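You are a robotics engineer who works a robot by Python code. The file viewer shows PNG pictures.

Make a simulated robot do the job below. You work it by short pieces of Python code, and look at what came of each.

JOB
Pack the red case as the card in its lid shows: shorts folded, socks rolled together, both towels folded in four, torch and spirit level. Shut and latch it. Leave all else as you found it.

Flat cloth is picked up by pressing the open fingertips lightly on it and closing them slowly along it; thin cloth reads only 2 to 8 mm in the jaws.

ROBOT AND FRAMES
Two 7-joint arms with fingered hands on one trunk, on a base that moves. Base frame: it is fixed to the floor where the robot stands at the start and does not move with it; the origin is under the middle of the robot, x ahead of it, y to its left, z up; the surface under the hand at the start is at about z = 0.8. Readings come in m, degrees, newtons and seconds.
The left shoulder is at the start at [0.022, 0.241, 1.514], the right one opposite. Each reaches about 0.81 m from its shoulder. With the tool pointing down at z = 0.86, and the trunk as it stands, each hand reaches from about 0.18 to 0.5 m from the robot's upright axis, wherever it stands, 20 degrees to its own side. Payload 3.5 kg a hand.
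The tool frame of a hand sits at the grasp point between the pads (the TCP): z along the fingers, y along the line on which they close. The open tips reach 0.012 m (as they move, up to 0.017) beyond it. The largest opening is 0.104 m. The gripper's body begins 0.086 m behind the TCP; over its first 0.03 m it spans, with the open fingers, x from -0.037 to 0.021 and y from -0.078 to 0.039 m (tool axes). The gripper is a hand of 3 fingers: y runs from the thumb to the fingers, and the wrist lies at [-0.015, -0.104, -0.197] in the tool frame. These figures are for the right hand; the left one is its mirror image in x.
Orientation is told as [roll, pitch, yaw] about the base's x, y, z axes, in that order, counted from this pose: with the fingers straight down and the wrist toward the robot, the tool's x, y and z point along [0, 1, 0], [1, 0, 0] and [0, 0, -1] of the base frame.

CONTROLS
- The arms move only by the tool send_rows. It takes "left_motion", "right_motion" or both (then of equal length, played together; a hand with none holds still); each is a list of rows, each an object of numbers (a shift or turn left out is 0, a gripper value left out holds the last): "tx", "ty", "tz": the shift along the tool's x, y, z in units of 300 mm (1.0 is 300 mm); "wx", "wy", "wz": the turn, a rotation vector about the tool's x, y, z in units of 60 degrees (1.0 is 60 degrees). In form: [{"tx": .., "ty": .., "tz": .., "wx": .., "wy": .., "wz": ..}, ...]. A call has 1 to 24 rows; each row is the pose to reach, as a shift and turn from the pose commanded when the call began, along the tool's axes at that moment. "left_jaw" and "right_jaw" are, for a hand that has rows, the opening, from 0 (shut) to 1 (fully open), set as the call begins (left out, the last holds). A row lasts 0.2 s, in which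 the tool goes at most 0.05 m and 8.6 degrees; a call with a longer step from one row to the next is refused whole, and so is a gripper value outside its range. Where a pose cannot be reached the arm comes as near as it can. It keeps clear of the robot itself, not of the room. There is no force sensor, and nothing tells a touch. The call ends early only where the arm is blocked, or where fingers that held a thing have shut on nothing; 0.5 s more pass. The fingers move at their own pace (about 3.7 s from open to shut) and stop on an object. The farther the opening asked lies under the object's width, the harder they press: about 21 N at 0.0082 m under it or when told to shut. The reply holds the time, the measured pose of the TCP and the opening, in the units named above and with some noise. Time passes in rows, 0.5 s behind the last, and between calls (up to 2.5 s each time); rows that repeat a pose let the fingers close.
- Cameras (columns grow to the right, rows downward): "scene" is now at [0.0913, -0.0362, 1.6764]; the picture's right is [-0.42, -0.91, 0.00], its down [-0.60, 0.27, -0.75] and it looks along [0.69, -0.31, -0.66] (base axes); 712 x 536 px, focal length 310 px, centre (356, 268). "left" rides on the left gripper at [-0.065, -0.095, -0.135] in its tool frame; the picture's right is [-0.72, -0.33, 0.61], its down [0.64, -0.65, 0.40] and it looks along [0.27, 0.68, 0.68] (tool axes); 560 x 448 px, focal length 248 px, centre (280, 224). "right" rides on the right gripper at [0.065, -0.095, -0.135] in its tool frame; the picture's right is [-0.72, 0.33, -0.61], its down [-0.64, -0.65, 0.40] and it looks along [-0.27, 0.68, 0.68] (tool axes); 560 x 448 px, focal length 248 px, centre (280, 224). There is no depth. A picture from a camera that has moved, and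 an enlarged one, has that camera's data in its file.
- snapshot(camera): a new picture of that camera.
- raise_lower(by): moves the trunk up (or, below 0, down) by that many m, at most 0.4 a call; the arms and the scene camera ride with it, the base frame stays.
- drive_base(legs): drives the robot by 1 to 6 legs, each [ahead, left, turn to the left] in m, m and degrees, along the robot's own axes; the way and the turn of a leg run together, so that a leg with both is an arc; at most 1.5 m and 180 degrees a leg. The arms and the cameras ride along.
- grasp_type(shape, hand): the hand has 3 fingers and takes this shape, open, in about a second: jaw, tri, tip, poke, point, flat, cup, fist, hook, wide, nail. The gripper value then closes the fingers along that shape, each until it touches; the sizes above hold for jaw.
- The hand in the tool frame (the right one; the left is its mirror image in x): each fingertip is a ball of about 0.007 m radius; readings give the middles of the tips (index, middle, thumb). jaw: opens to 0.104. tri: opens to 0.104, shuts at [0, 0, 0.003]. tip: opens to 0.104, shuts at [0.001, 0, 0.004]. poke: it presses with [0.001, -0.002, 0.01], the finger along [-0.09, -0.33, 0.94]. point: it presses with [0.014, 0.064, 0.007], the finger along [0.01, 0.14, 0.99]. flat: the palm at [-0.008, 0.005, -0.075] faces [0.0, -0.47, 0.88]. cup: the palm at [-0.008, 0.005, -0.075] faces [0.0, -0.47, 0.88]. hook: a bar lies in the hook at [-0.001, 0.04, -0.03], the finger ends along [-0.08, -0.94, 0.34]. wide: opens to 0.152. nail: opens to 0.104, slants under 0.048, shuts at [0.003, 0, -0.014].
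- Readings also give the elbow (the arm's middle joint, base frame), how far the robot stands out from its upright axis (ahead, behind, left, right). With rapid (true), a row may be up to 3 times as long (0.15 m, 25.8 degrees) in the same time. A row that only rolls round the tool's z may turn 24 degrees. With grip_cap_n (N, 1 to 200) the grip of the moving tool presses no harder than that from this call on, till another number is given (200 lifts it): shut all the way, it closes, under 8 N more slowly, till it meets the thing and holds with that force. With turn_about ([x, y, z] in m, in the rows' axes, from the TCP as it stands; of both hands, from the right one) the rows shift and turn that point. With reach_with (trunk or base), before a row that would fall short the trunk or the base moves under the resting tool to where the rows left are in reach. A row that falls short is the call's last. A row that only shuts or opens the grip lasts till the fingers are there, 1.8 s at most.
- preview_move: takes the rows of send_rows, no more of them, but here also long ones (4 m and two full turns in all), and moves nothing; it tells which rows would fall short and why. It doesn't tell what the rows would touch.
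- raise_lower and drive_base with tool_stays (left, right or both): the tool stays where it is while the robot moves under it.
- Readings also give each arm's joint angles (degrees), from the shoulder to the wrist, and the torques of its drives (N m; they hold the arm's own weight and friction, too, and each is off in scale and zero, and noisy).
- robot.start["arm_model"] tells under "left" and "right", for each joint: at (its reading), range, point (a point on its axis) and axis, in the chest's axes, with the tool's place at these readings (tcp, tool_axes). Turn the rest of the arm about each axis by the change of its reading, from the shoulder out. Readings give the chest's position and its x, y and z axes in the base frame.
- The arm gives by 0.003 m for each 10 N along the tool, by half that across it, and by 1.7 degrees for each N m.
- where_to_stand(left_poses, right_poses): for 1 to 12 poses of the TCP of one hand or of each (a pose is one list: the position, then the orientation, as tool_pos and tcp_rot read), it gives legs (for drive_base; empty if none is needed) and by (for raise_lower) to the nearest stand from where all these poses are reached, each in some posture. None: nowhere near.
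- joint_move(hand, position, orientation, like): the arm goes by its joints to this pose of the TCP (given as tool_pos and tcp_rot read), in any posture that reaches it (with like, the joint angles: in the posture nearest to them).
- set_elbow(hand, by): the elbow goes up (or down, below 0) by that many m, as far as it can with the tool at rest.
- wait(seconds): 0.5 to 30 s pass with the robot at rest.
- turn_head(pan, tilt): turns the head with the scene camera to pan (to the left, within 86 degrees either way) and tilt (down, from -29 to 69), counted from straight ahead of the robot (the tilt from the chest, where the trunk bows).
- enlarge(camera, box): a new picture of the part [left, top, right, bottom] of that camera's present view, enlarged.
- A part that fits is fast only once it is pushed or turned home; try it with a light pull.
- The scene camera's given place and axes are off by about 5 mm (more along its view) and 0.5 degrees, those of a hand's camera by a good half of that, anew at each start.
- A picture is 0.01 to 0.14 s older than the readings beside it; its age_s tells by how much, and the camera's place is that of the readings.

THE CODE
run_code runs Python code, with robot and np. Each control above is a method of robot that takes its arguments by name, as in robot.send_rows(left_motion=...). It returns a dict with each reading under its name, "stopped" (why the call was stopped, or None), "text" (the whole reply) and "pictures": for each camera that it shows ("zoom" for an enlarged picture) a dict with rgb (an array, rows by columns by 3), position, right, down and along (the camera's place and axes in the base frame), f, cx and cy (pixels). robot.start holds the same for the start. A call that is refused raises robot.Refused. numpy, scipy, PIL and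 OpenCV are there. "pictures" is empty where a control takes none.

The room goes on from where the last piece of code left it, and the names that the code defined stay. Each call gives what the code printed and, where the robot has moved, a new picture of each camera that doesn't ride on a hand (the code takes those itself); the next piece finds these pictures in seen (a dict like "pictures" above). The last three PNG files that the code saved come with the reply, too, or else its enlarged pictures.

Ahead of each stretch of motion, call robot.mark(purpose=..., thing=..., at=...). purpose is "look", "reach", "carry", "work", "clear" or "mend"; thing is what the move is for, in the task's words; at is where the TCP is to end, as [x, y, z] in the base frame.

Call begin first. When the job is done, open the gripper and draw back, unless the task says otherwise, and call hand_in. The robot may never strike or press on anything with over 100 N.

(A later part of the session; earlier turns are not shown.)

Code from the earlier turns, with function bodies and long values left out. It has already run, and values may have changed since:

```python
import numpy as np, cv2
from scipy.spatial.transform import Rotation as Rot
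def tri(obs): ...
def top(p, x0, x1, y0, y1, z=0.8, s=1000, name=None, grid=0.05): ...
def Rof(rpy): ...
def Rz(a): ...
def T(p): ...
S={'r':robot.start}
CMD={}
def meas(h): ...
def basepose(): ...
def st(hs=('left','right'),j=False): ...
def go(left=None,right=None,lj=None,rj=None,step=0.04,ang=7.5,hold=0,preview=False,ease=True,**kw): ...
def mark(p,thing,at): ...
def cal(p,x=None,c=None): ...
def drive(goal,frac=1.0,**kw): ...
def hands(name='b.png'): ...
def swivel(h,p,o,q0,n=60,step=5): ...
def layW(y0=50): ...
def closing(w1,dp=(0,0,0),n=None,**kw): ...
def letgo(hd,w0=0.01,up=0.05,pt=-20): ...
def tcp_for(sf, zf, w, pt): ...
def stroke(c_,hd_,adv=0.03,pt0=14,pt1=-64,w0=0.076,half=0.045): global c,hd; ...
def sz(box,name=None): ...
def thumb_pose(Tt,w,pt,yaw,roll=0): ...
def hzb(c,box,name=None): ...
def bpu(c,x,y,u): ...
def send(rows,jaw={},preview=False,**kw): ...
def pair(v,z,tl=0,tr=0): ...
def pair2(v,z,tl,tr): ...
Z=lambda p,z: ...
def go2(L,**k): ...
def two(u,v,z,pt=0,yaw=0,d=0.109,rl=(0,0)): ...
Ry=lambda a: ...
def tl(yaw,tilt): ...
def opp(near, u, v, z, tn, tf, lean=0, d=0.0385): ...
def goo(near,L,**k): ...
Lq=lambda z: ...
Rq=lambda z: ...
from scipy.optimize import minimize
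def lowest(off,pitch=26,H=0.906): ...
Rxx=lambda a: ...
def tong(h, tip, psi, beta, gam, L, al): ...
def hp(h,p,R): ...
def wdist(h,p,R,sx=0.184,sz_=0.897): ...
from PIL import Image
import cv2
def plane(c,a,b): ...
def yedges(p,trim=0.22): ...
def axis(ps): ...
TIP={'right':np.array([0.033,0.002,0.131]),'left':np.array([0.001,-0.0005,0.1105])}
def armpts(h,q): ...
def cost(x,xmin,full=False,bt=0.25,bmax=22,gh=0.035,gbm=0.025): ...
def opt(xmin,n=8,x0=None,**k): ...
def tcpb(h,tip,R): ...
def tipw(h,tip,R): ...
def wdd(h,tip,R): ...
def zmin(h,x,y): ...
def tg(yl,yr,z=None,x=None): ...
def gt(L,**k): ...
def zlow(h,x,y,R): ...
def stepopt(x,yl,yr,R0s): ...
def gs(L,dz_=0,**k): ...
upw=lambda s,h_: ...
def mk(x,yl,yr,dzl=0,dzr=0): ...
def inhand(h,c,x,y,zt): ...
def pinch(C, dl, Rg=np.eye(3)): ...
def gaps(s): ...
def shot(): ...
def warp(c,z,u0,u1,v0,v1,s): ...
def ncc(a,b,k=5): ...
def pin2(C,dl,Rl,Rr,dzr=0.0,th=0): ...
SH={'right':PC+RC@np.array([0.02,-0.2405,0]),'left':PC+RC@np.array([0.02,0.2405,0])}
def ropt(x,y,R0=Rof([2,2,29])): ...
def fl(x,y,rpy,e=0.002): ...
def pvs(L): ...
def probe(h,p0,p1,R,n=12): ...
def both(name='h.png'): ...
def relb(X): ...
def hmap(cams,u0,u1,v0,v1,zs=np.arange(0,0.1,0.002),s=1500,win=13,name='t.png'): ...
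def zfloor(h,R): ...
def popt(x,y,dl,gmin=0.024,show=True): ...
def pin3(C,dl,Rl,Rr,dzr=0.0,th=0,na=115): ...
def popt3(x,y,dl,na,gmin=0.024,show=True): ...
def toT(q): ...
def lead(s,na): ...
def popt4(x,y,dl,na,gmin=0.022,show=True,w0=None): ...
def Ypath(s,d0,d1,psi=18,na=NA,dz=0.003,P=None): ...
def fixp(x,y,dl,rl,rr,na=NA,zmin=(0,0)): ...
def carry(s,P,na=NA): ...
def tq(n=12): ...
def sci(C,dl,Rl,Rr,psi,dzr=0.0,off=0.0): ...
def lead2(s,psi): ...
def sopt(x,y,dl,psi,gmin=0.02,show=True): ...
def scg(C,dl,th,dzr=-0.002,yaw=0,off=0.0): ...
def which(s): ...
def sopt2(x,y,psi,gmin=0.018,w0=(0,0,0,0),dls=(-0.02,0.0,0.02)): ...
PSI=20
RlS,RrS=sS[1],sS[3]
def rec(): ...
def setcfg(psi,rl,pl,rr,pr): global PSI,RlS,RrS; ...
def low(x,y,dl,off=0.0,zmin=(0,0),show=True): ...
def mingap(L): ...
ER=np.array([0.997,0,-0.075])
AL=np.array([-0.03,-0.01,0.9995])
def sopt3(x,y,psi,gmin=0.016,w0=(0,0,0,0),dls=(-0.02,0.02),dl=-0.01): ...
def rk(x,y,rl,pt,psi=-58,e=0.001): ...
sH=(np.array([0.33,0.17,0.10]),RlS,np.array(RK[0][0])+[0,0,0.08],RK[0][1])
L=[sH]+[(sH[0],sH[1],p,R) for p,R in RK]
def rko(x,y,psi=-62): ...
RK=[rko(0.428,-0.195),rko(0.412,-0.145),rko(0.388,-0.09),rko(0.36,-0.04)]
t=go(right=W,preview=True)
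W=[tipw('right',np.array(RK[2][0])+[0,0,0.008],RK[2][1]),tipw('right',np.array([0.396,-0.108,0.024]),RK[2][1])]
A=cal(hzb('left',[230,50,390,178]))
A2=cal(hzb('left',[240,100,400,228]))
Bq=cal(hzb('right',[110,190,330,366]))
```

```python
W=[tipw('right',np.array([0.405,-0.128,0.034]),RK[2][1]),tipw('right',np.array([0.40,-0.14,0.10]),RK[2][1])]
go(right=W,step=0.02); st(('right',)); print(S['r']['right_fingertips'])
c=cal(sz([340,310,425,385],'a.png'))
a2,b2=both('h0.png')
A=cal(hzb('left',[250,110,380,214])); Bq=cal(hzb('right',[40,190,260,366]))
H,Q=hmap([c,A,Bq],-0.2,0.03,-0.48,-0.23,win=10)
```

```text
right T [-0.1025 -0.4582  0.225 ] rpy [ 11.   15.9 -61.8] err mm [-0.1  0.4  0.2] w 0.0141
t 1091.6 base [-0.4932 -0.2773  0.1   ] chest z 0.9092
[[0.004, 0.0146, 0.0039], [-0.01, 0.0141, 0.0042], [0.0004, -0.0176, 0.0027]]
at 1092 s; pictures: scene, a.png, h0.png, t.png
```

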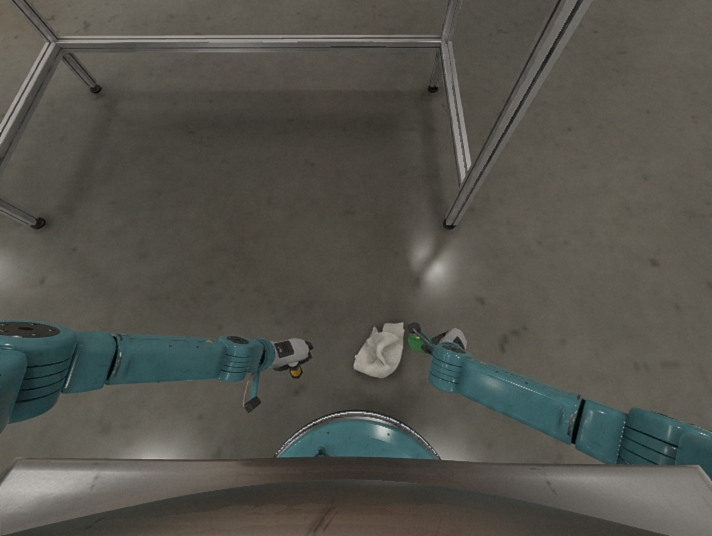

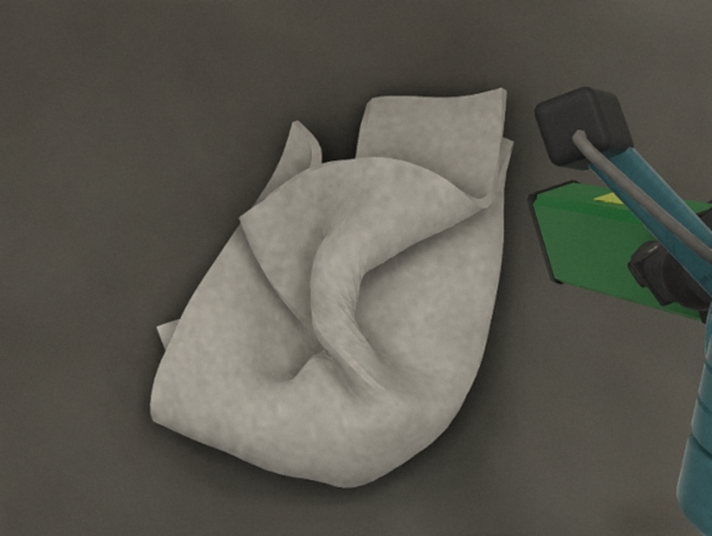

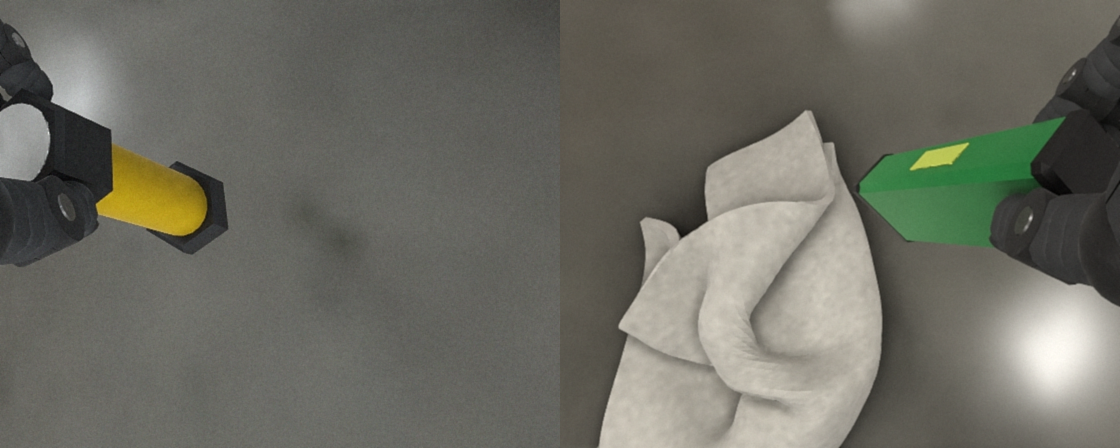

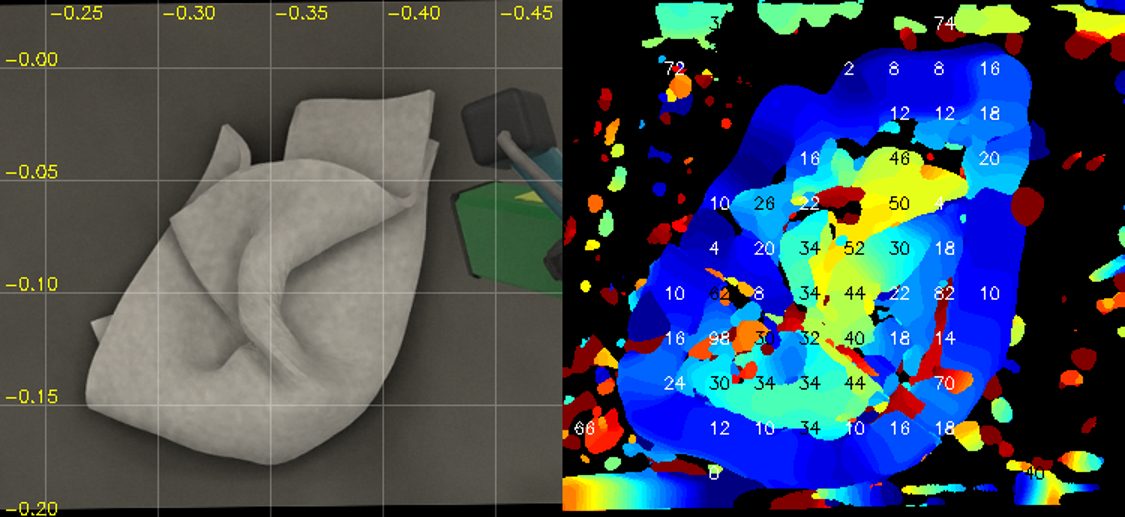

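```python
A=cal(hzb('left',[260,30,380,126],'b.png')); Bq=cal(hzb('right',[150,220,310,348],'c.png')); c=cal(sz([395,322,445,360],'a.png'))
```

```text
at 1092 s; pictures: b.png, c.png, a.png
```

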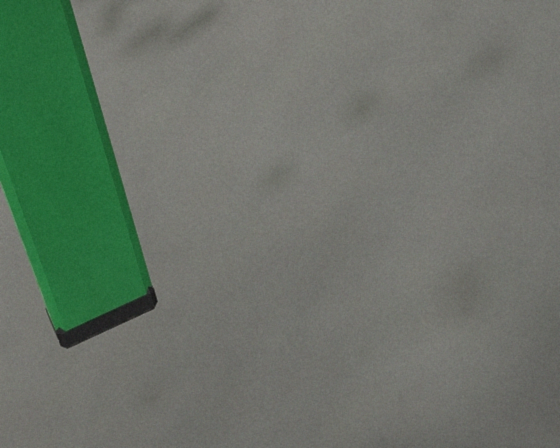

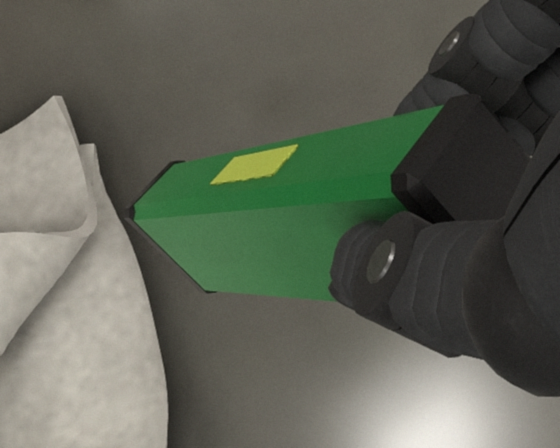

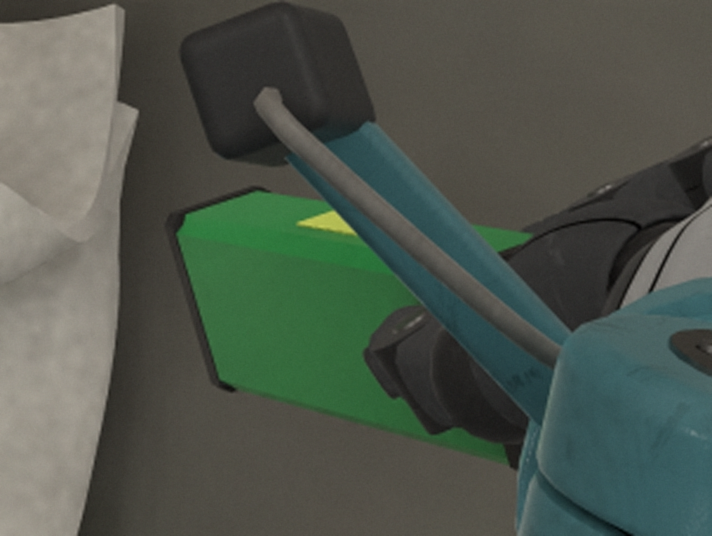

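```python
p,R=meas('right'); Xs=[]
for obs in ([(A,64,346),(Bq,127,212),(c,167,222)],[(A,157,305),(Bq,206,291),(c,216,386)]):
    X,e=tri(obs); Xs.append(R.T@(X-p)); print(Xs[-1].round(4),e)
    X,e=tri(obs[:2]); print('  ',(R.T@(X-p)).round(4),e)
print('torch',inhand('left',a2,187,207,0.105).round(4))
```

```text
[0.0252 0.015  0.1262] [array([ 1.5, -1. ]), array([-0.8,  0.1]), array([-0.1, -2.5])]
   [0.0254 0.0152 0.1263] [array([ 0.9, -0.7]), array([-1.1, -0.8])]
[-0.0088  0.0114  0.1307] [array([ 0.4, -0.4]), array([-0.2, -0.4]), array([-0.4, -0.2])]
   [-0.0087  0.0114  0.1307] [array([ 0.4, -0.4]), array([-0.4, -0.3])]
torch [-0.006  -0.0033  0.105 ]
at 1092 s; pictures: none, as the robot has not moved
```

```python
def nrm(v): v=np.array(v,float); return v/np.linalg.norm(v)
def settools(tr,er,tl_):
    global ER,NR,AR,AL,Mr,Ml
    TIP['right']=np.array(tr); ER=nrm(er); a=nrm(np.array(tr)-[-0.005,-0.0015,0.0]); AR=nrm(a-ER*(a@ER)); NR=np.cross(AR,ER); Mr=np.c_[ER,NR,AR]
    TIP['left']=np.array(tl_); AL=nrm(np.array(tl_)-[0,-0.002,0.003]); e=nrm(np.cross([0,1,0],AL)); Ml=np.c_[e,np.cross(AL,e),AL]; print(Mr.round(2),Ml.round(2))
settools((0.0072,0.0235,0.1265),(0.986,0.104,-0.13),(-0.005,-0.0025,0.110))
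def zfloor(h,R):
    if h=='right': return 0.0172*abs((R@ER)[2])+0.0105*abs((R@NR)[2])+0.002
    return 0.018*np.sqrt(max(0,1-(R@AL)[2]**2))+0.002
def lead2(s,psi):
    n_=np.array([np.cos(np.radians(psi)),np.sin(np.radians(psi)),0]); a=s[1]@AL
    e=n_-a*(a@n_); e/=np.linalg.norm(e)
    return s[0][2]+0.016*e[2], s[2][2]-0.0105*(s[3]@NR)[2]
def hands_of(psi,w): return Rz(psi)@Rof([w[0],w[1],0])@Ml.T, Rz(psi)@Rof([w[2],w[3],0])@Mr.T
def setcfg(psi,*w):
    global PSI,RlS,RrS
    PSI=psi; RlS,RrS=hands_of(psi,w)
def sopt3(x,y,psi,gmin=0.016,w0=(0,0,0,0),dls=(-0.02,0.035),dl=-0.01):
    def ev(w,full=False):
        Rl,Rr=hands_of(psi,w)
        s=sci((x,y,0),dl,Rl,Rr,psi)
        zl=max(zlow('left',s[0][0],s[0][1],Rl),zfloor('left',Rl)); zr=max(zlow('right',s[2][0],s[2][1],Rr),zfloor('right',Rr))
        gg=[gaps(sci((x,y,zl),d,Rl,Rr,psi,zr-zl)) for d in dls]; g=min(a[0] for a in gg); gb=min(a[1] for a in gg)
        s=sci((x,y,zl),dl,Rl,Rr,psi,zr-zl); hl,hr=lead2(s,psi)
        if full: return s,hl,hr,g,gb,w
        return hl+hr+0.5*abs(hl-hr)+300*max(0,gmin-g)**2+300*max(0,0.023-gb)**2
    r=minimize(ev,np.array(w0,float),method='Nelder-Mead',options={'maxiter':2500,'xatol':0.05,'fatol':1e-6,'initial_simplex':np.vstack([np.array(w0,float),np.array(w0)+5*np.eye(4)])})
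    s,hl,hr,g,gb,w=ev(r.x,True)
    print(psi,(x,y),'lead',round(hl,4),round(hr,4),s[0].round(3),s[2].round(3),np.round(w),round(g,3),round(gb,3),which(s)[:2])
    return s,w
for psi in (-20,-35,-50,-65,-80):
    for x,y in ((0.315,0.035),(0.305,0.035)): s,w=sopt3(x,y,psi,w0=(-5,10,18,18),dls=(-0.02,0.02))
```

```text
[[ 0.99 -0.13  0.11]
 [ 0.1   0.98  0.19]
 [-0.13 -0.18  0.97]] [[ 1.   -0.   -0.05]
 [-0.    1.   -0.  ]
 [ 0.05  0.    1.  ]]
-20 (0.315, 0.035) lead 0.0257 0.0257 [0.295 0.042 0.028] [0.33  0.03  0.024] [-17.  10.  24.  12.] 0.016 0.022 (np.int64(12), np.int64(12))
-20 (0.305, 0.035) lead 0.0247 0.0247 [0.285 0.042 0.028] [0.32  0.03  0.023] [-18.  11.  25.  12.] 0.016 0.022 (np.int64(12), np.int64(12))
-35 (0.315, 0.035) lead 0.0245 0.0245 [0.298 0.047 0.028] [0.328 0.026 0.021] [-11.  12.  20.  17.] 0.016 0.022 (np.int64(10), np.int64(12))
-35 (0.305, 0.035) lead 0.0238 0.0236 [0.288 0.047 0.027] [0.318 0.026 0.02 ] [-12.  13.  20.  18.] 0.016 0.022 (np.int64(10), np.int64(12))
-50 (0.315, 0.035) lead 0.0263 0.0226 [0.302 0.051 0.029] [0.325 0.023 0.019] [-9. 11. 20. 18.] 0.016 0.022 (np.int64(10), np.int64(12))
-50 (0.305, 0.035) lead 0.0257 0.0215 [0.292 0.051 0.029] [0.315 0.023 0.018] [-10.  12.  19.  20.] 0.016 0.022 (np.int64(10), np.int64(12))
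-65 (0.315, 0.035) lead 0.0279 0.0224 [0.306 0.054 0.03 ] [0.322 0.021 0.018] [-6.  9. 17. 23.] 0.016 0.022 (np.int64(2), np.int64(7))
-65 (0.305, 0.035) lead 0.0275 0.0214 [0.296 0.054 0.03 ] [0.312 0.021 0.017] [-8. 10. 15. 25.] 0.016 0.022 (np.int64(2), np.int64(7))
-80 (0.315, 0.035) lead 0.0321 0.0258 [0.311 0.056 0.035] [0.318 0.02  0.02 ] [-5. 10. 14. 31.] 0.014 0.022 (np.int64(2), np.int64(7))
-80 (0.305, 0.035) lead 0.0561 0.0557 [0.301 0.056 0.055] [0.308 0.02  0.055] [-13.  -3.  11.   5.] 0.012 0.02 (np.int64(10), np.int64(12))
at 1092 s; pictures: none, as the robot has not moved
```

```python
Rx=lambda a:Rot.from_rotvec([np.radians(a),0,0]).as_matrix()
def loaded(s,lam,tr=15,tl_=7):
    # same tool places, hands turned about their TCPs; returned as equivalent unloaded tip poses
    pl,pr=tcpb('left',s[0],s[1]),tcpb('right',s[2],s[3])
    Rl=s[1]@Rx(-tl_*lam); Rr=s[3]@Rx(tr*lam)
    return (pl+Rl@TIP['left'],Rl,pr+Rr@TIP['right'],Rr)
s,w=sopt3(0.338,0.043,-65,w0=(-5,10,18,18),dls=(-0.03,-0.009)); setcfg(-65,*w)
BT=[low(0.338,0.043,d,zmin=(0.021,0.021)) for d in (-0.075,-0.05,-0.03,-0.012)]
sq=loaded(BT[-1],1.0); print('squeeze',sq[0].round(3),sq[2].round(3),gaps(sq),[round(zlow(h,*t[:2],R_)-t[2],4) for h,t,R_ in (('left',sq[0],sq[1]),('right',sq[2],sq[3]))])
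FAM={-65:w,-50:(-9,10,18,17),-35:(-12,10,21,17),-20:(-17,9,23,15)}
def yp(C,th,psi,lam=1.0,t=0.009,dzr=-0.002,yaw=0):
    ks=sorted(FAM); wv=[np.interp(psi,ks,[FAM[k][i] for k in ks]) for i in range(4)]
    Rl,Rr=hands_of(psi,wv); s=sci((0,0,0),-t,Rl,Rr,psi,dzr); G=Rz(yaw)@Ry(-th); C=np.array(C,float)
    return loaded((C+G@s[0],G@s[1],C+G@s[2],G@s[3]),lam)
print(BT[-1][2][2]-BT[-1][0][2])
Y=[yp((0.345,0.04,0.09),2,-65),yp((0.46,0.03,0.20),30,-52),yp((0.60,0.0,0.37),62,-35),yp((0.69,-0.03,0.66),76,-22),yp((0.70,-0.03,0.88),78,-20),yp((0.74,0.0,0.97),78,-20),yp((0.87,0.12,0.96),76,-20,yaw=5),yp((0.88,0.13,0.89),70,-20,yaw=5)]
print([(round(gaps(s)[0],3),which(s)[:2]) for s in Y])
print(gs([upw(BT[0],0.08)]+BT+[upw(sq,0.003)],preview=True)[:400])
print(gs([upw(BT[0],0.08),upw(sq,0.003)]+Y,preview=True)[:600])
```

```text
-65 (0.338, 0.043) lead 0.0273 0.0282 [0.329 0.062 0.03 ] [0.345 0.029 0.024] [-3.  8. 17. 21.] 0.02 0.023 (np.int64(2), np.int64(6))
-0.075 lead [0.0187 0.0248] [0.315 0.091 0.021] [ 0.358 -0.001  0.021] [0.052 0.016] (np.int64(2), np.int64(7))
-0.05 lead [0.0217 0.0248] [0.321 0.08  0.024] [0.353 0.011 0.021] [0.034 0.018] (np.int64(2), np.int64(7))
-0.03 lead [0.0244 0.0262] [0.325 0.071 0.027] [0.349 0.02  0.022] [0.024 0.021] (np.int64(2), np.int64(7))
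-0.012 lead [0.027 0.028] [0.329 0.063 0.029] [0.345 0.028 0.024] [0.02  0.023] (np.int64(2), np.int64(6))
squeeze [0.334 0.051 0.028] [0.328 0.053 0.039] (np.float64(0.0225489082895849), np.float64(0.014604092019459038)) [np.float64(0.0039), np.float64(0.0028)]
-0.005149166046121811
[(np.float64(0.02), (np.int64(2), np.int64(6))), (np.float64(0.032), (np.int64(2), np.int64(6))), (np.float64(0.048), (np.int64(0), np.int64(0))), (np.float64(0.056), (np.int64(0), np.int64(0))), (np.float64(0.057), (np.int64(0), np.int64(0))), (np.float64(0.057), (np.int64(0), np.int64(0))), (np.float64(0.057), (np.int64(0), np.int64(0))), (np.float64(0.057), (np.int64(0), np.int64(0)))]
every row is in reach
right hand would fall short: row 16, 17, 18, 19, 20 (row 16: joint 4 at its end (1 is at the shoulder); short by 0.045 m and 1.0 degrees; another posture of the arm reaches the last pose; with reach_with the robot looks for a place from which the rows are in reach)
at 1092 s; pictures: scene
```

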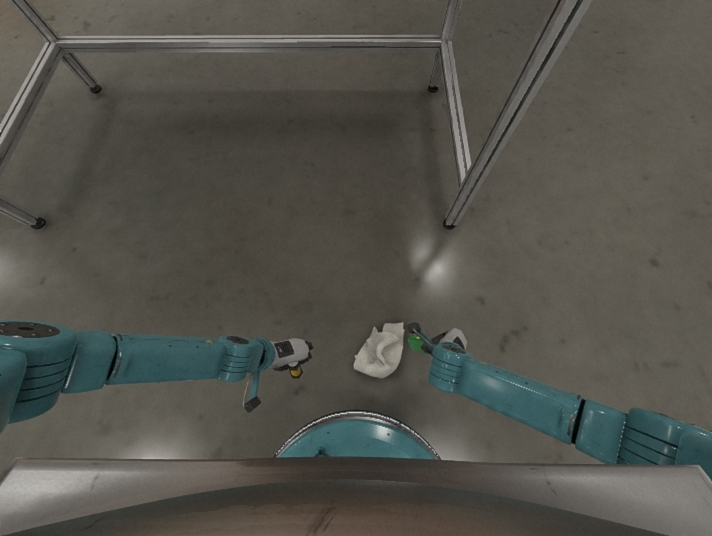

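```python
def wr(s):
    out=[]
    for h,t,R_ in (('left',s[0],s[1]),('right',s[2],s[3])):
        w_=tcpb(h,t,R_)+R_@np.array([0.015 if h=='left' else -0.015,-0.104,-0.197]); out+=[w_.round(2),round(np.linalg.norm(w_-SH[h]),3)]
    return out
FAM={-65:w,-50:(-8,10,16,17),-35:(-10,10,15,17),-20:(-13,9,14,15)}
for x,y,th in ((0.725,-0.02,76),(0.73,-0.03,70),(0.72,0.0,70)):
    Y=[yp((0.345,0.04,0.09),2,-65),yp((0.46,0.03,0.20),30,-52),yp((0.60,0.01,0.37),60,-35),yp((x-0.02,y,0.64),th-2,-22),yp((x,y,0.80),th,-20),yp((x,y,0.90),th,-20),yp((0.765,0.02,0.975),th,-20),yp((0.885,0.11,0.965),th,-20,yaw=4),yp((0.89,0.12,0.89),th-4,-20,yaw=4)]
    print([round(gaps(s)[0],3) for s in Y]); print([wr(s) for s in Y[3:6]])
    print(gs([upw(BT[0],0.08),upw(sq,0.003)]+Y,preview=True)[:400])
```

```text
[np.float64(0.02), np.float64(0.026), np.float64(0.03), np.float64(0.035), np.float64(0.035), np.float64(0.035), np.float64(0.035), np.float64(0.035), np.float64(0.035)]
[[array([0.4 , 0.08, 0.66]), np.float64(0.355), array([ 0.4 , -0.12,  0.79]), np.float64(0.266)], [array([0.42, 0.08, 0.8 ]), np.float64(0.293), array([ 0.42, -0.12,  0.95]), np.float64(0.265)], [array([0.42, 0.08, 0.9 ]), np.float64(0.278), array([ 0.42, -0.12,  1.05]), np.float64(0.3)]]
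every row is in reach
[np.float64(0.02), np.float64(0.026), np.float64(0.03), np.float64(0.035), np.float64(0.035), np.float64(0.035), np.float64(0.035), np.float64(0.035), np.float64(0.035)]
[[array([0.41, 0.07, 0.69]), np.float64(0.344), array([ 0.43, -0.13,  0.83]), np.float64(0.271)], [array([0.42, 0.07, 0.84]), np.float64(0.296), array([ 0.44, -0.13,  0.98]), np.float64(0.287)], [array([0.42, 0.07, 0.94]), np.float64(0.293), array([ 0.44, -0.13,  1.08]), np.float64(0.329)]]
every row is in reach
[np.float64(0.02), np.float64(0.026), np.float64(0.03), np.float64(0.035), np.float64(0.035), np.float64(0.035), np.float64(0.035), np.float64(0.035), np.float64(0.035)]
[[array([0.4 , 0.1 , 0.69]), np.float64(0.324), array([ 0.42, -0.1 ,  0.83]), np.float64(0.276)], [array([0.41, 0.1 , 0.84]), np.float64(0.272), array([ 0.43, -0.1 ,  0.98]), np.float64(0.292)], [array([0.41, 0.1 , 0.94]), np.float64(0.268), array([ 0.43, -0.1 ,  1.08]), np.float64(0.333)]]
every row is in reach
at 1092 s; pictures: scene
```

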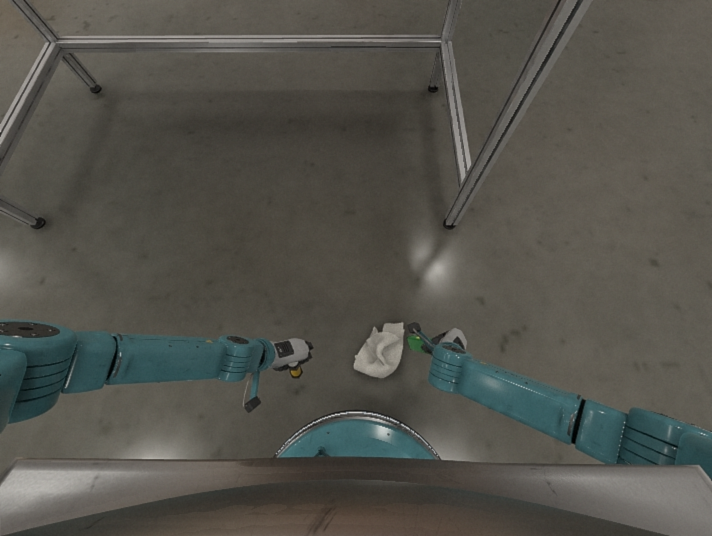

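```python
mark('mend','white towel',(-0.09,-0.46,0.22))
drive((-0.419,-0.280,-20.0))
L=[upw(BT[0],0.065)]; print(mingap(L)); gs(L); st(('left','right'))
c=cal(sz([295,330,395,405],'a.png')); b=basepose()
im=top(c,-0.19,0.01,-0.46,-0.24,z=0.035,s=3000)
for s in BT:
    for q,col in ((s[0],(255,200,0)),(s[2],(0,255,0))):
        w_=toT(q); cv2.circle(im,(int((-0.24-w_[1])*3000),int((0.01-w_[0])*3000)),5,col,-1)
Image.fromarray(im).save('t.png'); A,Bq=both()
```

```text
left T [-0.0396 -0.2527  0.2077] rpy [ -3.2  10.1 -81.9] err mm [0. 0. 0.] w 0.0248
right T [-0.1143 -0.5843  0.2249] rpy [ 11.   15.9 -82. ] err mm [0. 0. 0.] w 0.0141
t 1093.2 base [ -0.4177  -0.2816 -19.9   ] chest z 0.9092
0.052
left T [-0.0826 -0.3209  0.195 ] rpy [ -0.4   8.3 -84.8] err mm [-0.1 -0.5  0.5] w 0.0246
right T [-0.1082 -0.4521  0.2023] rpy [ 15.   29.9 -74.5] err mm [0.4 0.9 0.3] w 0.0141
t 1094.7 base [ -0.4175  -0.2816 -19.9   ] chest z 0.9089
at 1095 s; pictures: scene, a.png, t.png, h.png
```

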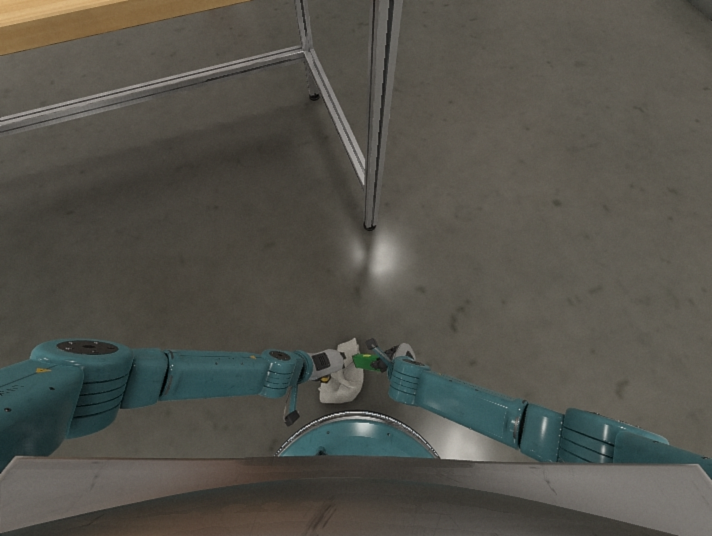

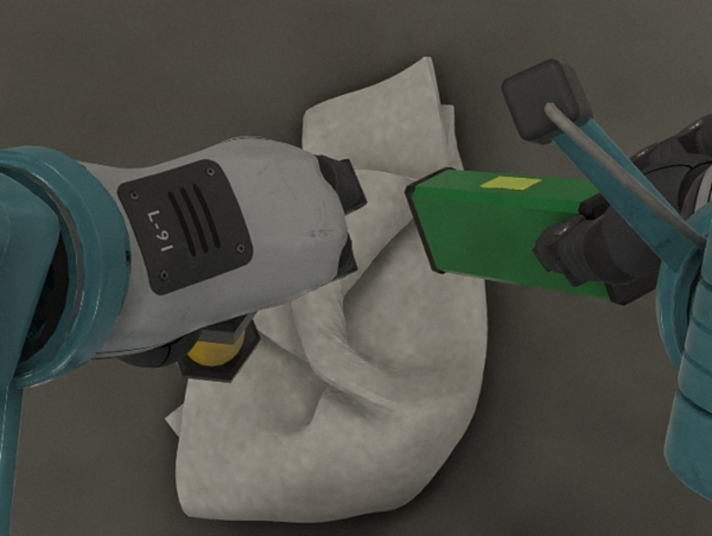

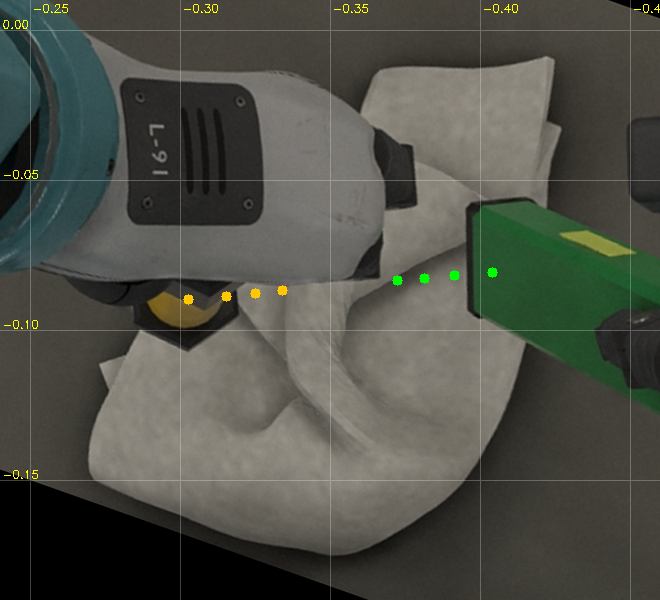

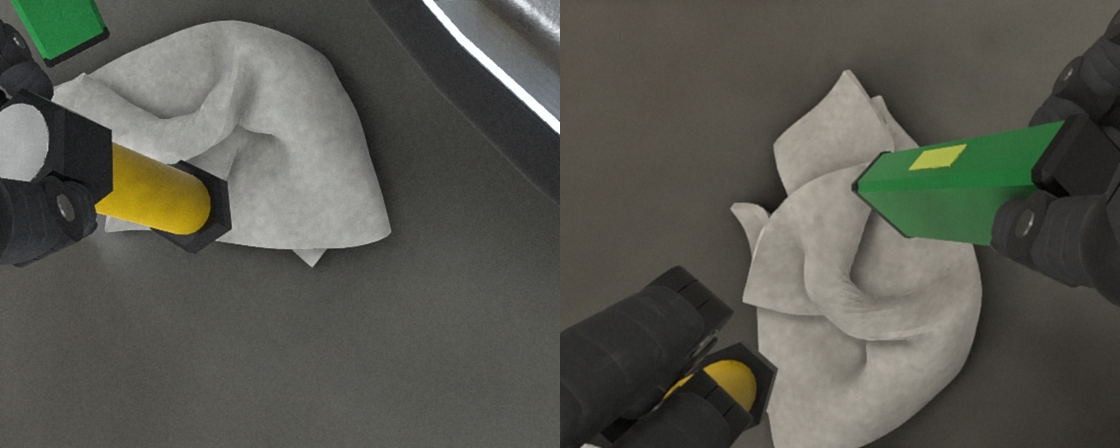

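```python
BT=[low(0.338,0.043,d,off=o,zmin=(0.021,0.022)) for d,o in ((-0.075,0.024),(-0.05,0.015),(-0.03,0.006),(-0.012,0.0))]
L=[upw(BT[0],0.035)]+BT
t=gs(L,preview=True); print(mingap(L),t[:200])
if t.startswith('every'):
    mark('mend','white towel',tipw('right',BT[-1][2],BT[-1][3])[0])
    gs(L[:2],step=0.02); IM=[]; rec(); gs(L[2:4],step=0.008); rec(); gs(L[4:],step=0.006); rec()
    Image.fromarray(np.hstack(IM)).save('h.png'); a2,b2=both('h0.png')
```

```text
-0.075 lead [0.0203 0.0258] [0.326 0.097 0.023] [ 0.347 -0.006  0.022] [0.068 0.026] (np.int64(4), np.int64(7))
-0.05 lead [0.0228 0.0258] [0.327 0.083 0.025] [0.346 0.008 0.022] [0.045 0.024] (np.int64(2), np.int64(7))
-0.03 lead [0.0248 0.0258] [0.328 0.072 0.027] [0.346 0.019 0.022] [0.029 0.023] (np.int64(2), np.int64(7))
-0.012 lead [0.027 0.028] [0.329 0.063 0.029] [0.345 0.028 0.024] [0.02  0.023] (np.int64(2), np.int64(6))
0.02 every row is in reach
[[3.7, -2.12, 0.79, 1.21, 0.05, 0.46, -0.02], [3.49, -4.23, 0.02, 3.49, -0.05, 0.05, -0.01]] 0.0246 0.0134
[[3.99, -3.41, 0.7, 1.91, 0.02, 0.52, 0.0], [3.84, -5.95, -0.23, 3.28, 0.02, 0.04, -0.04]] 0.0246 0.0141
[[4.58, -3.0, 0.46, 2.25, 0.14, 0.43, 0.06], [3.21, -6.4, 0.0, 3.57, 0.0, 0.04, -0.03]] 0.0246 0.0141
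at 1099 s; pictures: scene, h.png, h0.png
```

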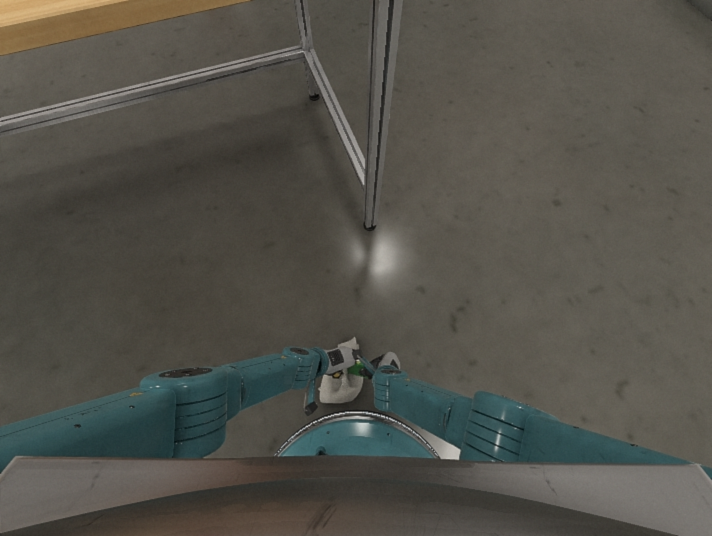

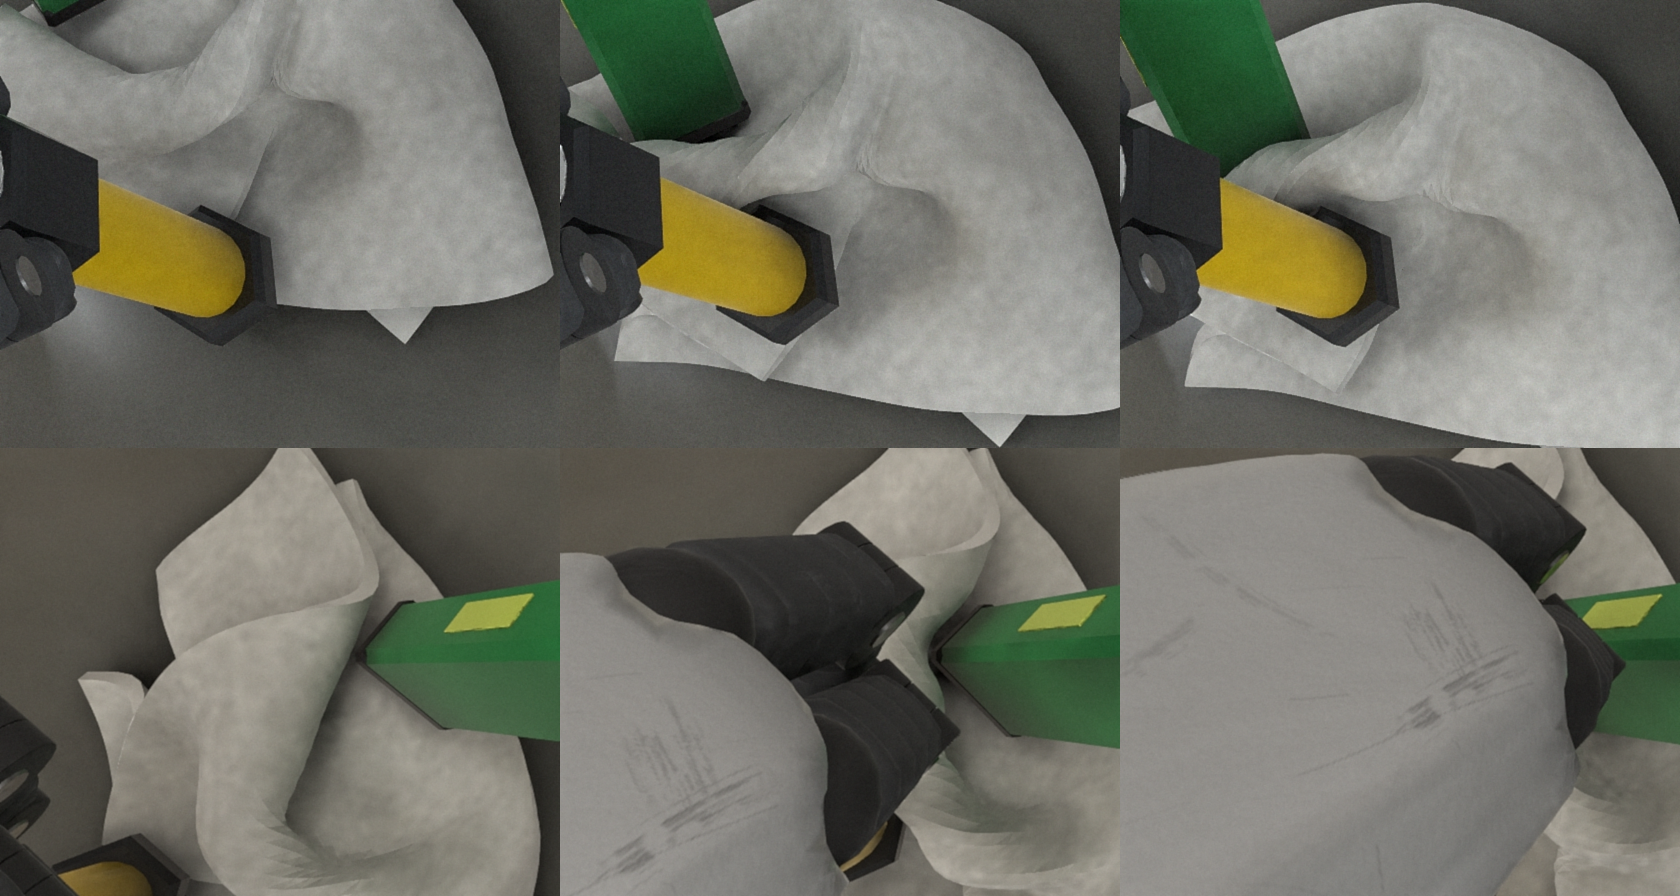

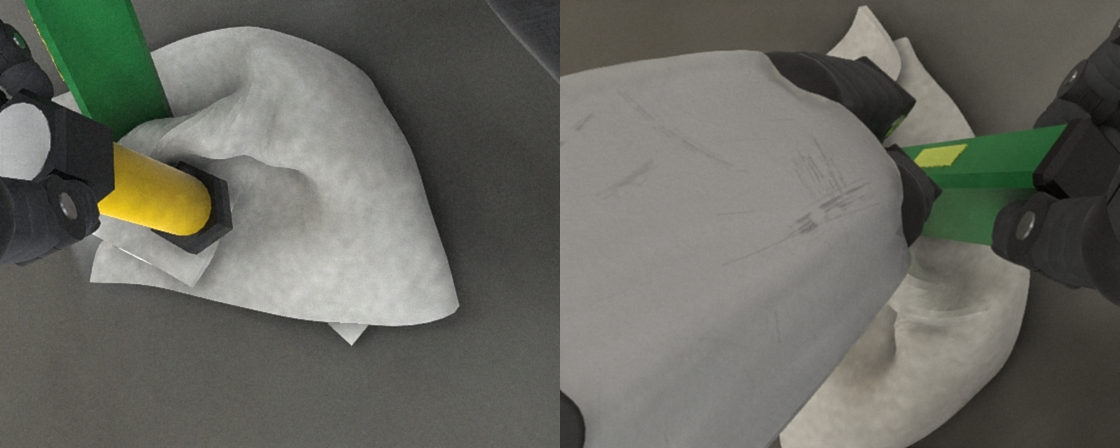

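```python
sB=low(0.338,0.043,-0.009); sB=upw(sB,0.0)
L=[upw(loaded(sB,0.5),0.0018),upw(loaded(sB,1.0),0.004)]
t=gs(L,preview=True); print(mingap(L),t[:200])
if t.startswith('every'):
    gs(L,step=0.01,ang=4); IM=[]; rec(); st(('left','right'))
    a2,b2=both('h0.png'); hzb('left',[320,250,420,330],'b.png'); c=cal(sz([310,340,380,393],'a.png'))
```

```text
-0.009 lead [0.0274 0.0283] [0.329 0.062 0.03 ] [0.344 0.029 0.024] [0.02  0.023] (np.int64(2), np.int64(6))
0.02 every row is in reach
[[5.04, -6.8, 0.69, 4.53, 0.46, 1.87, 0.12], [3.73, -9.64, -0.13, 5.7, 0.13, 0.96, -0.07]] 0.0241 0.0151
left T [-0.0786 -0.3498  0.1396] rpy [ -0.1   2.  -84.9] err mm [ 0.8  3.4 -2.7] w 0.0241
right T [-0.1103 -0.4242  0.143 ] rpy [ 17.9  43.8 -69.7] err mm [ 1.  -4.1 -1.4] w 0.0151
t 1100.8 base [ -0.4175  -0.2816 -19.9   ] chest z 0.9096
at 1101 s; pictures: scene, h0.png, b.png, a.png
```

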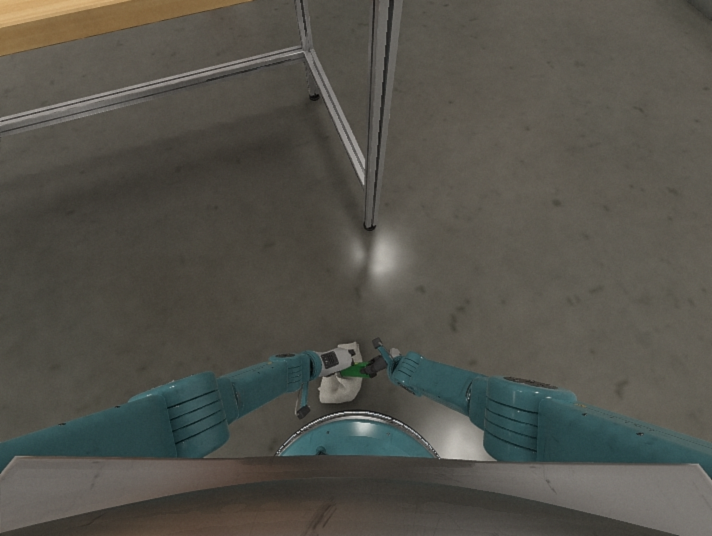

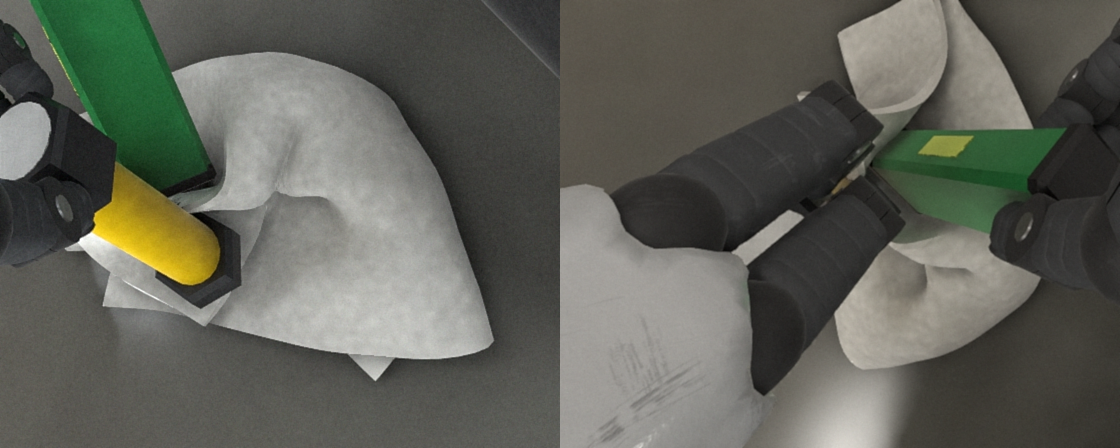

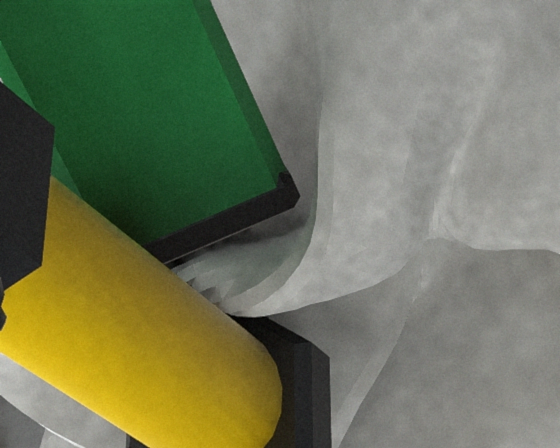

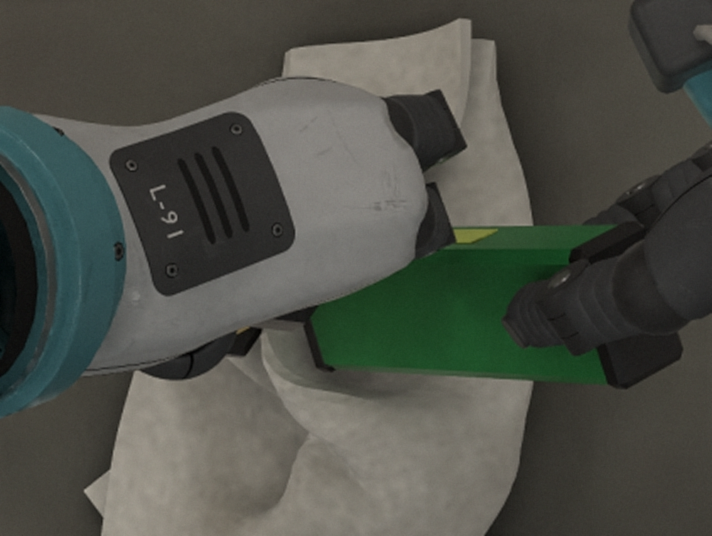

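```python
sD=low(0.338,0.043,-0.02,zmin=(0.021,0.022))
L=[upw(loaded(sB,0.45),0.002),upw(sD,0.001),sD]
gs(L,step=0.01,ang=4); IM=[]; rec(); st(('left','right'))
a2,b2=both('h0.png'); hzb('left',[320,250,420,330],'b.png'); c=cal(sz([310,340,380,393],'a.png'))
```

```text
-0.02 lead [0.0258 0.0272] [0.327 0.067 0.028] [0.347 0.024 0.023] [0.021 0.022] (np.int64(2), np.int64(6))
[[3.95, -3.11, 0.58, 1.73, 0.1, 0.46, 0.01], [4.32, -6.35, -0.29, 2.5, -0.06, 0.04, 0.02]] 0.0239 0.0141
left T [-0.079  -0.348   0.1366] rpy [ -0.3   7.8 -84.8] err mm [ 0.8 -0.2 -0. ] w 0.0239
right T [-0.1105 -0.4255  0.1393] rpy [ 14.9  30.2 -74.2] err mm [0.4 0.  0. ] w 0.0141
t 1103.6 base [ -0.4175  -0.2816 -19.9   ] chest z 0.9096
at 1104 s; pictures: scene, h0.png, b.png, a.png
```

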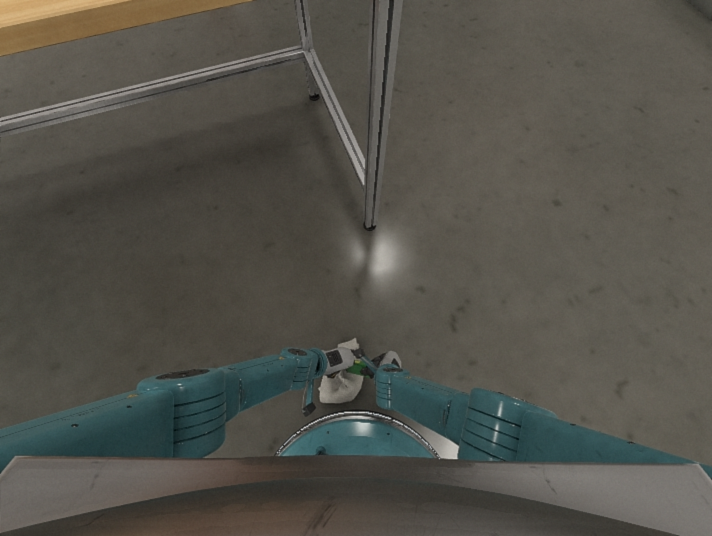

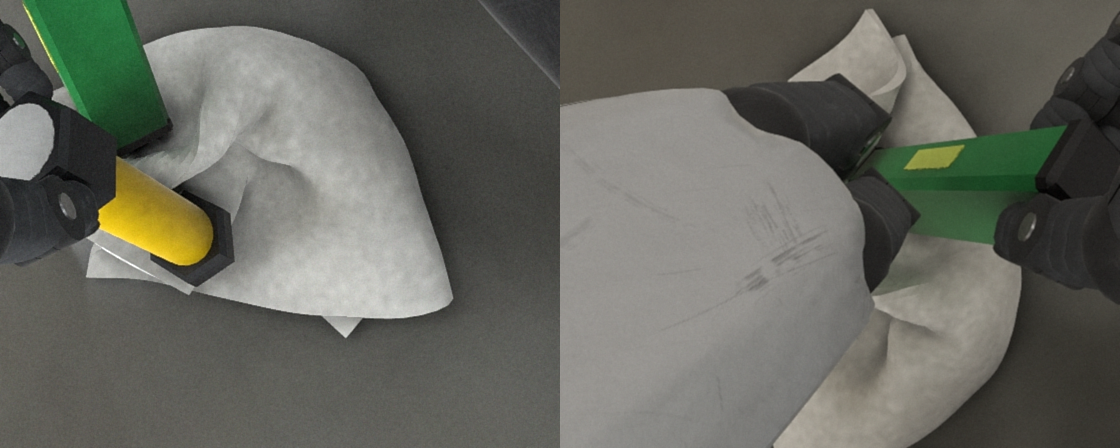

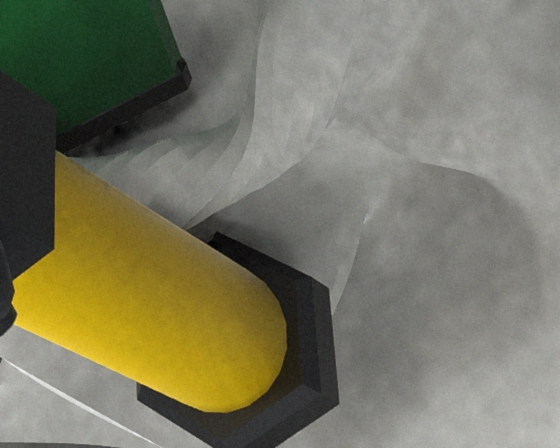

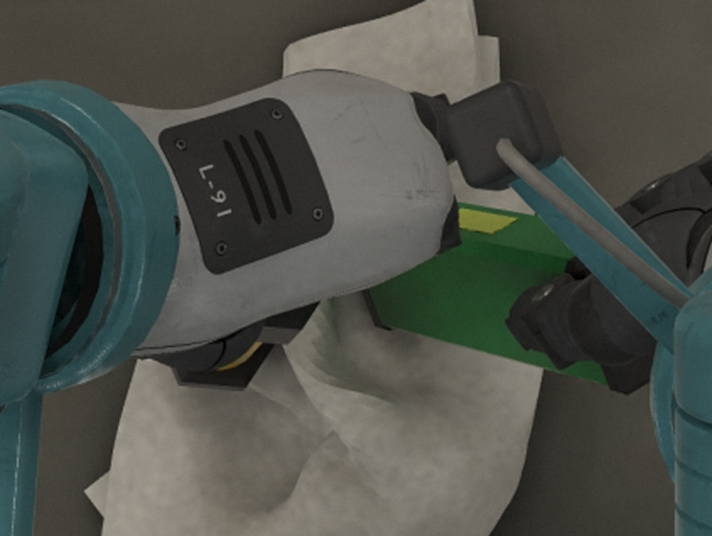

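```python
print('torch',inhand('left',a2,193,240,0.104).round(4),S['r']['left_fingertips'])
settools((0.0085,0.021,0.127),(0.986,0.104,-0.13),(0.0,-0.013,0.109))
for x,y in ((0.338,0.05),(0.338,0.056)): s,w=sopt3(x,y,-65,w0=(-3,10,17,20),dls=(-0.02,-0.009))
for h in ('left','right'):
    p,R=CMD[h]; print(h,relb(p+R@TIP[h]).round(4))
a=cal(hzb('left',[290,220,450,348],'b.png'))
```

```text
torch [-0.0012 -0.0161  0.104 ] [[-0.006, 0.0184, 0.0038], [0.0104, 0.0194, 0.0039], [-0.0011, -0.0242, 0.0029]]
[[ 0.99 -0.12  0.11]
 [ 0.1   0.98  0.17]
 [-0.13 -0.16  0.98]] [[ 1.    0.    0.  ]
 [ 0.    0.99 -0.1 ]
 [-0.    0.1   0.99]]
-65 (0.338, 0.05) lead 0.0289 0.031 [0.329 0.069 0.032] [0.345 0.036 0.027] [-1. 13. 17. 23.] 0.017 0.023 (np.int64(4), np.int64(8))
-65 (0.338, 0.056) lead 0.0276 0.033 [0.329 0.075 0.031] [0.345 0.042 0.029] [-1. 13. 18. 23.] 0.017 0.023 (np.int64(2), np.int64(6))
left [0.3272 0.078  0.0306]
right [0.3465 0.027  0.0245]
at 1104 s; pictures: b.png
```

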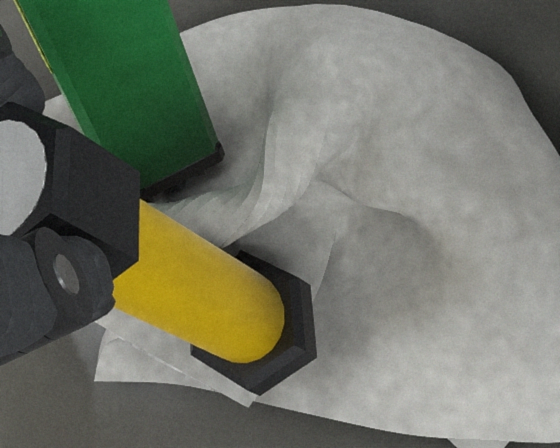

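```python
settools((0.0085,0.021,0.127),(0.986,0.104,-0.13),(-0.001,-0.0165,0.108))
setcfg(-65,-1,13,17,22)
sB=low(0.338,0.05,-0.007)
sq=upw(loaded(sB,1.0,tr=3.5,tl_=5),0.003)
L=[sB,sq,upw(sq,0.03),upw(sq,0.07)]
t=gs(L,preview=True); print(mingap(L),t[:200])
if t.startswith('every'):
    IM=[]
    def rec2():
        r=S['r']; print(r['t'],[r[h+'_joint torques'][4:] for h in ('left','right')],r['left_width'],r['right_width'])
        a=cal(hzb('left',[290,230,450,358])); b_=cal(hzb('right',[80,200,280,360])); IM.append(np.vstack([a['rgb'],b_['rgb']])); return a,b_
    gs(L[:2],step=0.006,ang=3); rec2(); gs(L[2:3],step=0.012); rec2(); gs(L[3:],step=0.015); rec2()
    Image.fromarray(np.hstack(IM)).save('h.png'); c=cal(sz([305,335,385,400],'a.png'))
```

```text
[[ 0.99 -0.12  0.11]
 [ 0.1   0.98  0.17]
 [-0.13 -0.16  0.98]] [[ 1.   -0.   -0.01]
 [-0.    0.99 -0.14]
 [ 0.01  0.14  0.99]]
-0.007 lead [0.0302 0.0314] [0.33  0.068 0.034] [0.344 0.037 0.027] [0.014 0.02 ] (np.int64(4), np.int64(8))
0.014 every row is in reach
1105.1 [[0.36, 1.43, 0.04], [0.05, 0.66, -0.04]] 0.0239 0.0143
1106.2 [[0.16, 1.19, 0.11], [0.2, 0.8, -0.08]] 0.0239 0.0143
1107.5 [[-0.02, 1.06, 0.1], [0.2, 0.7, -0.1]] 0.0239 0.0141
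at 1108 s; pictures: scene, h.png, a.png
```

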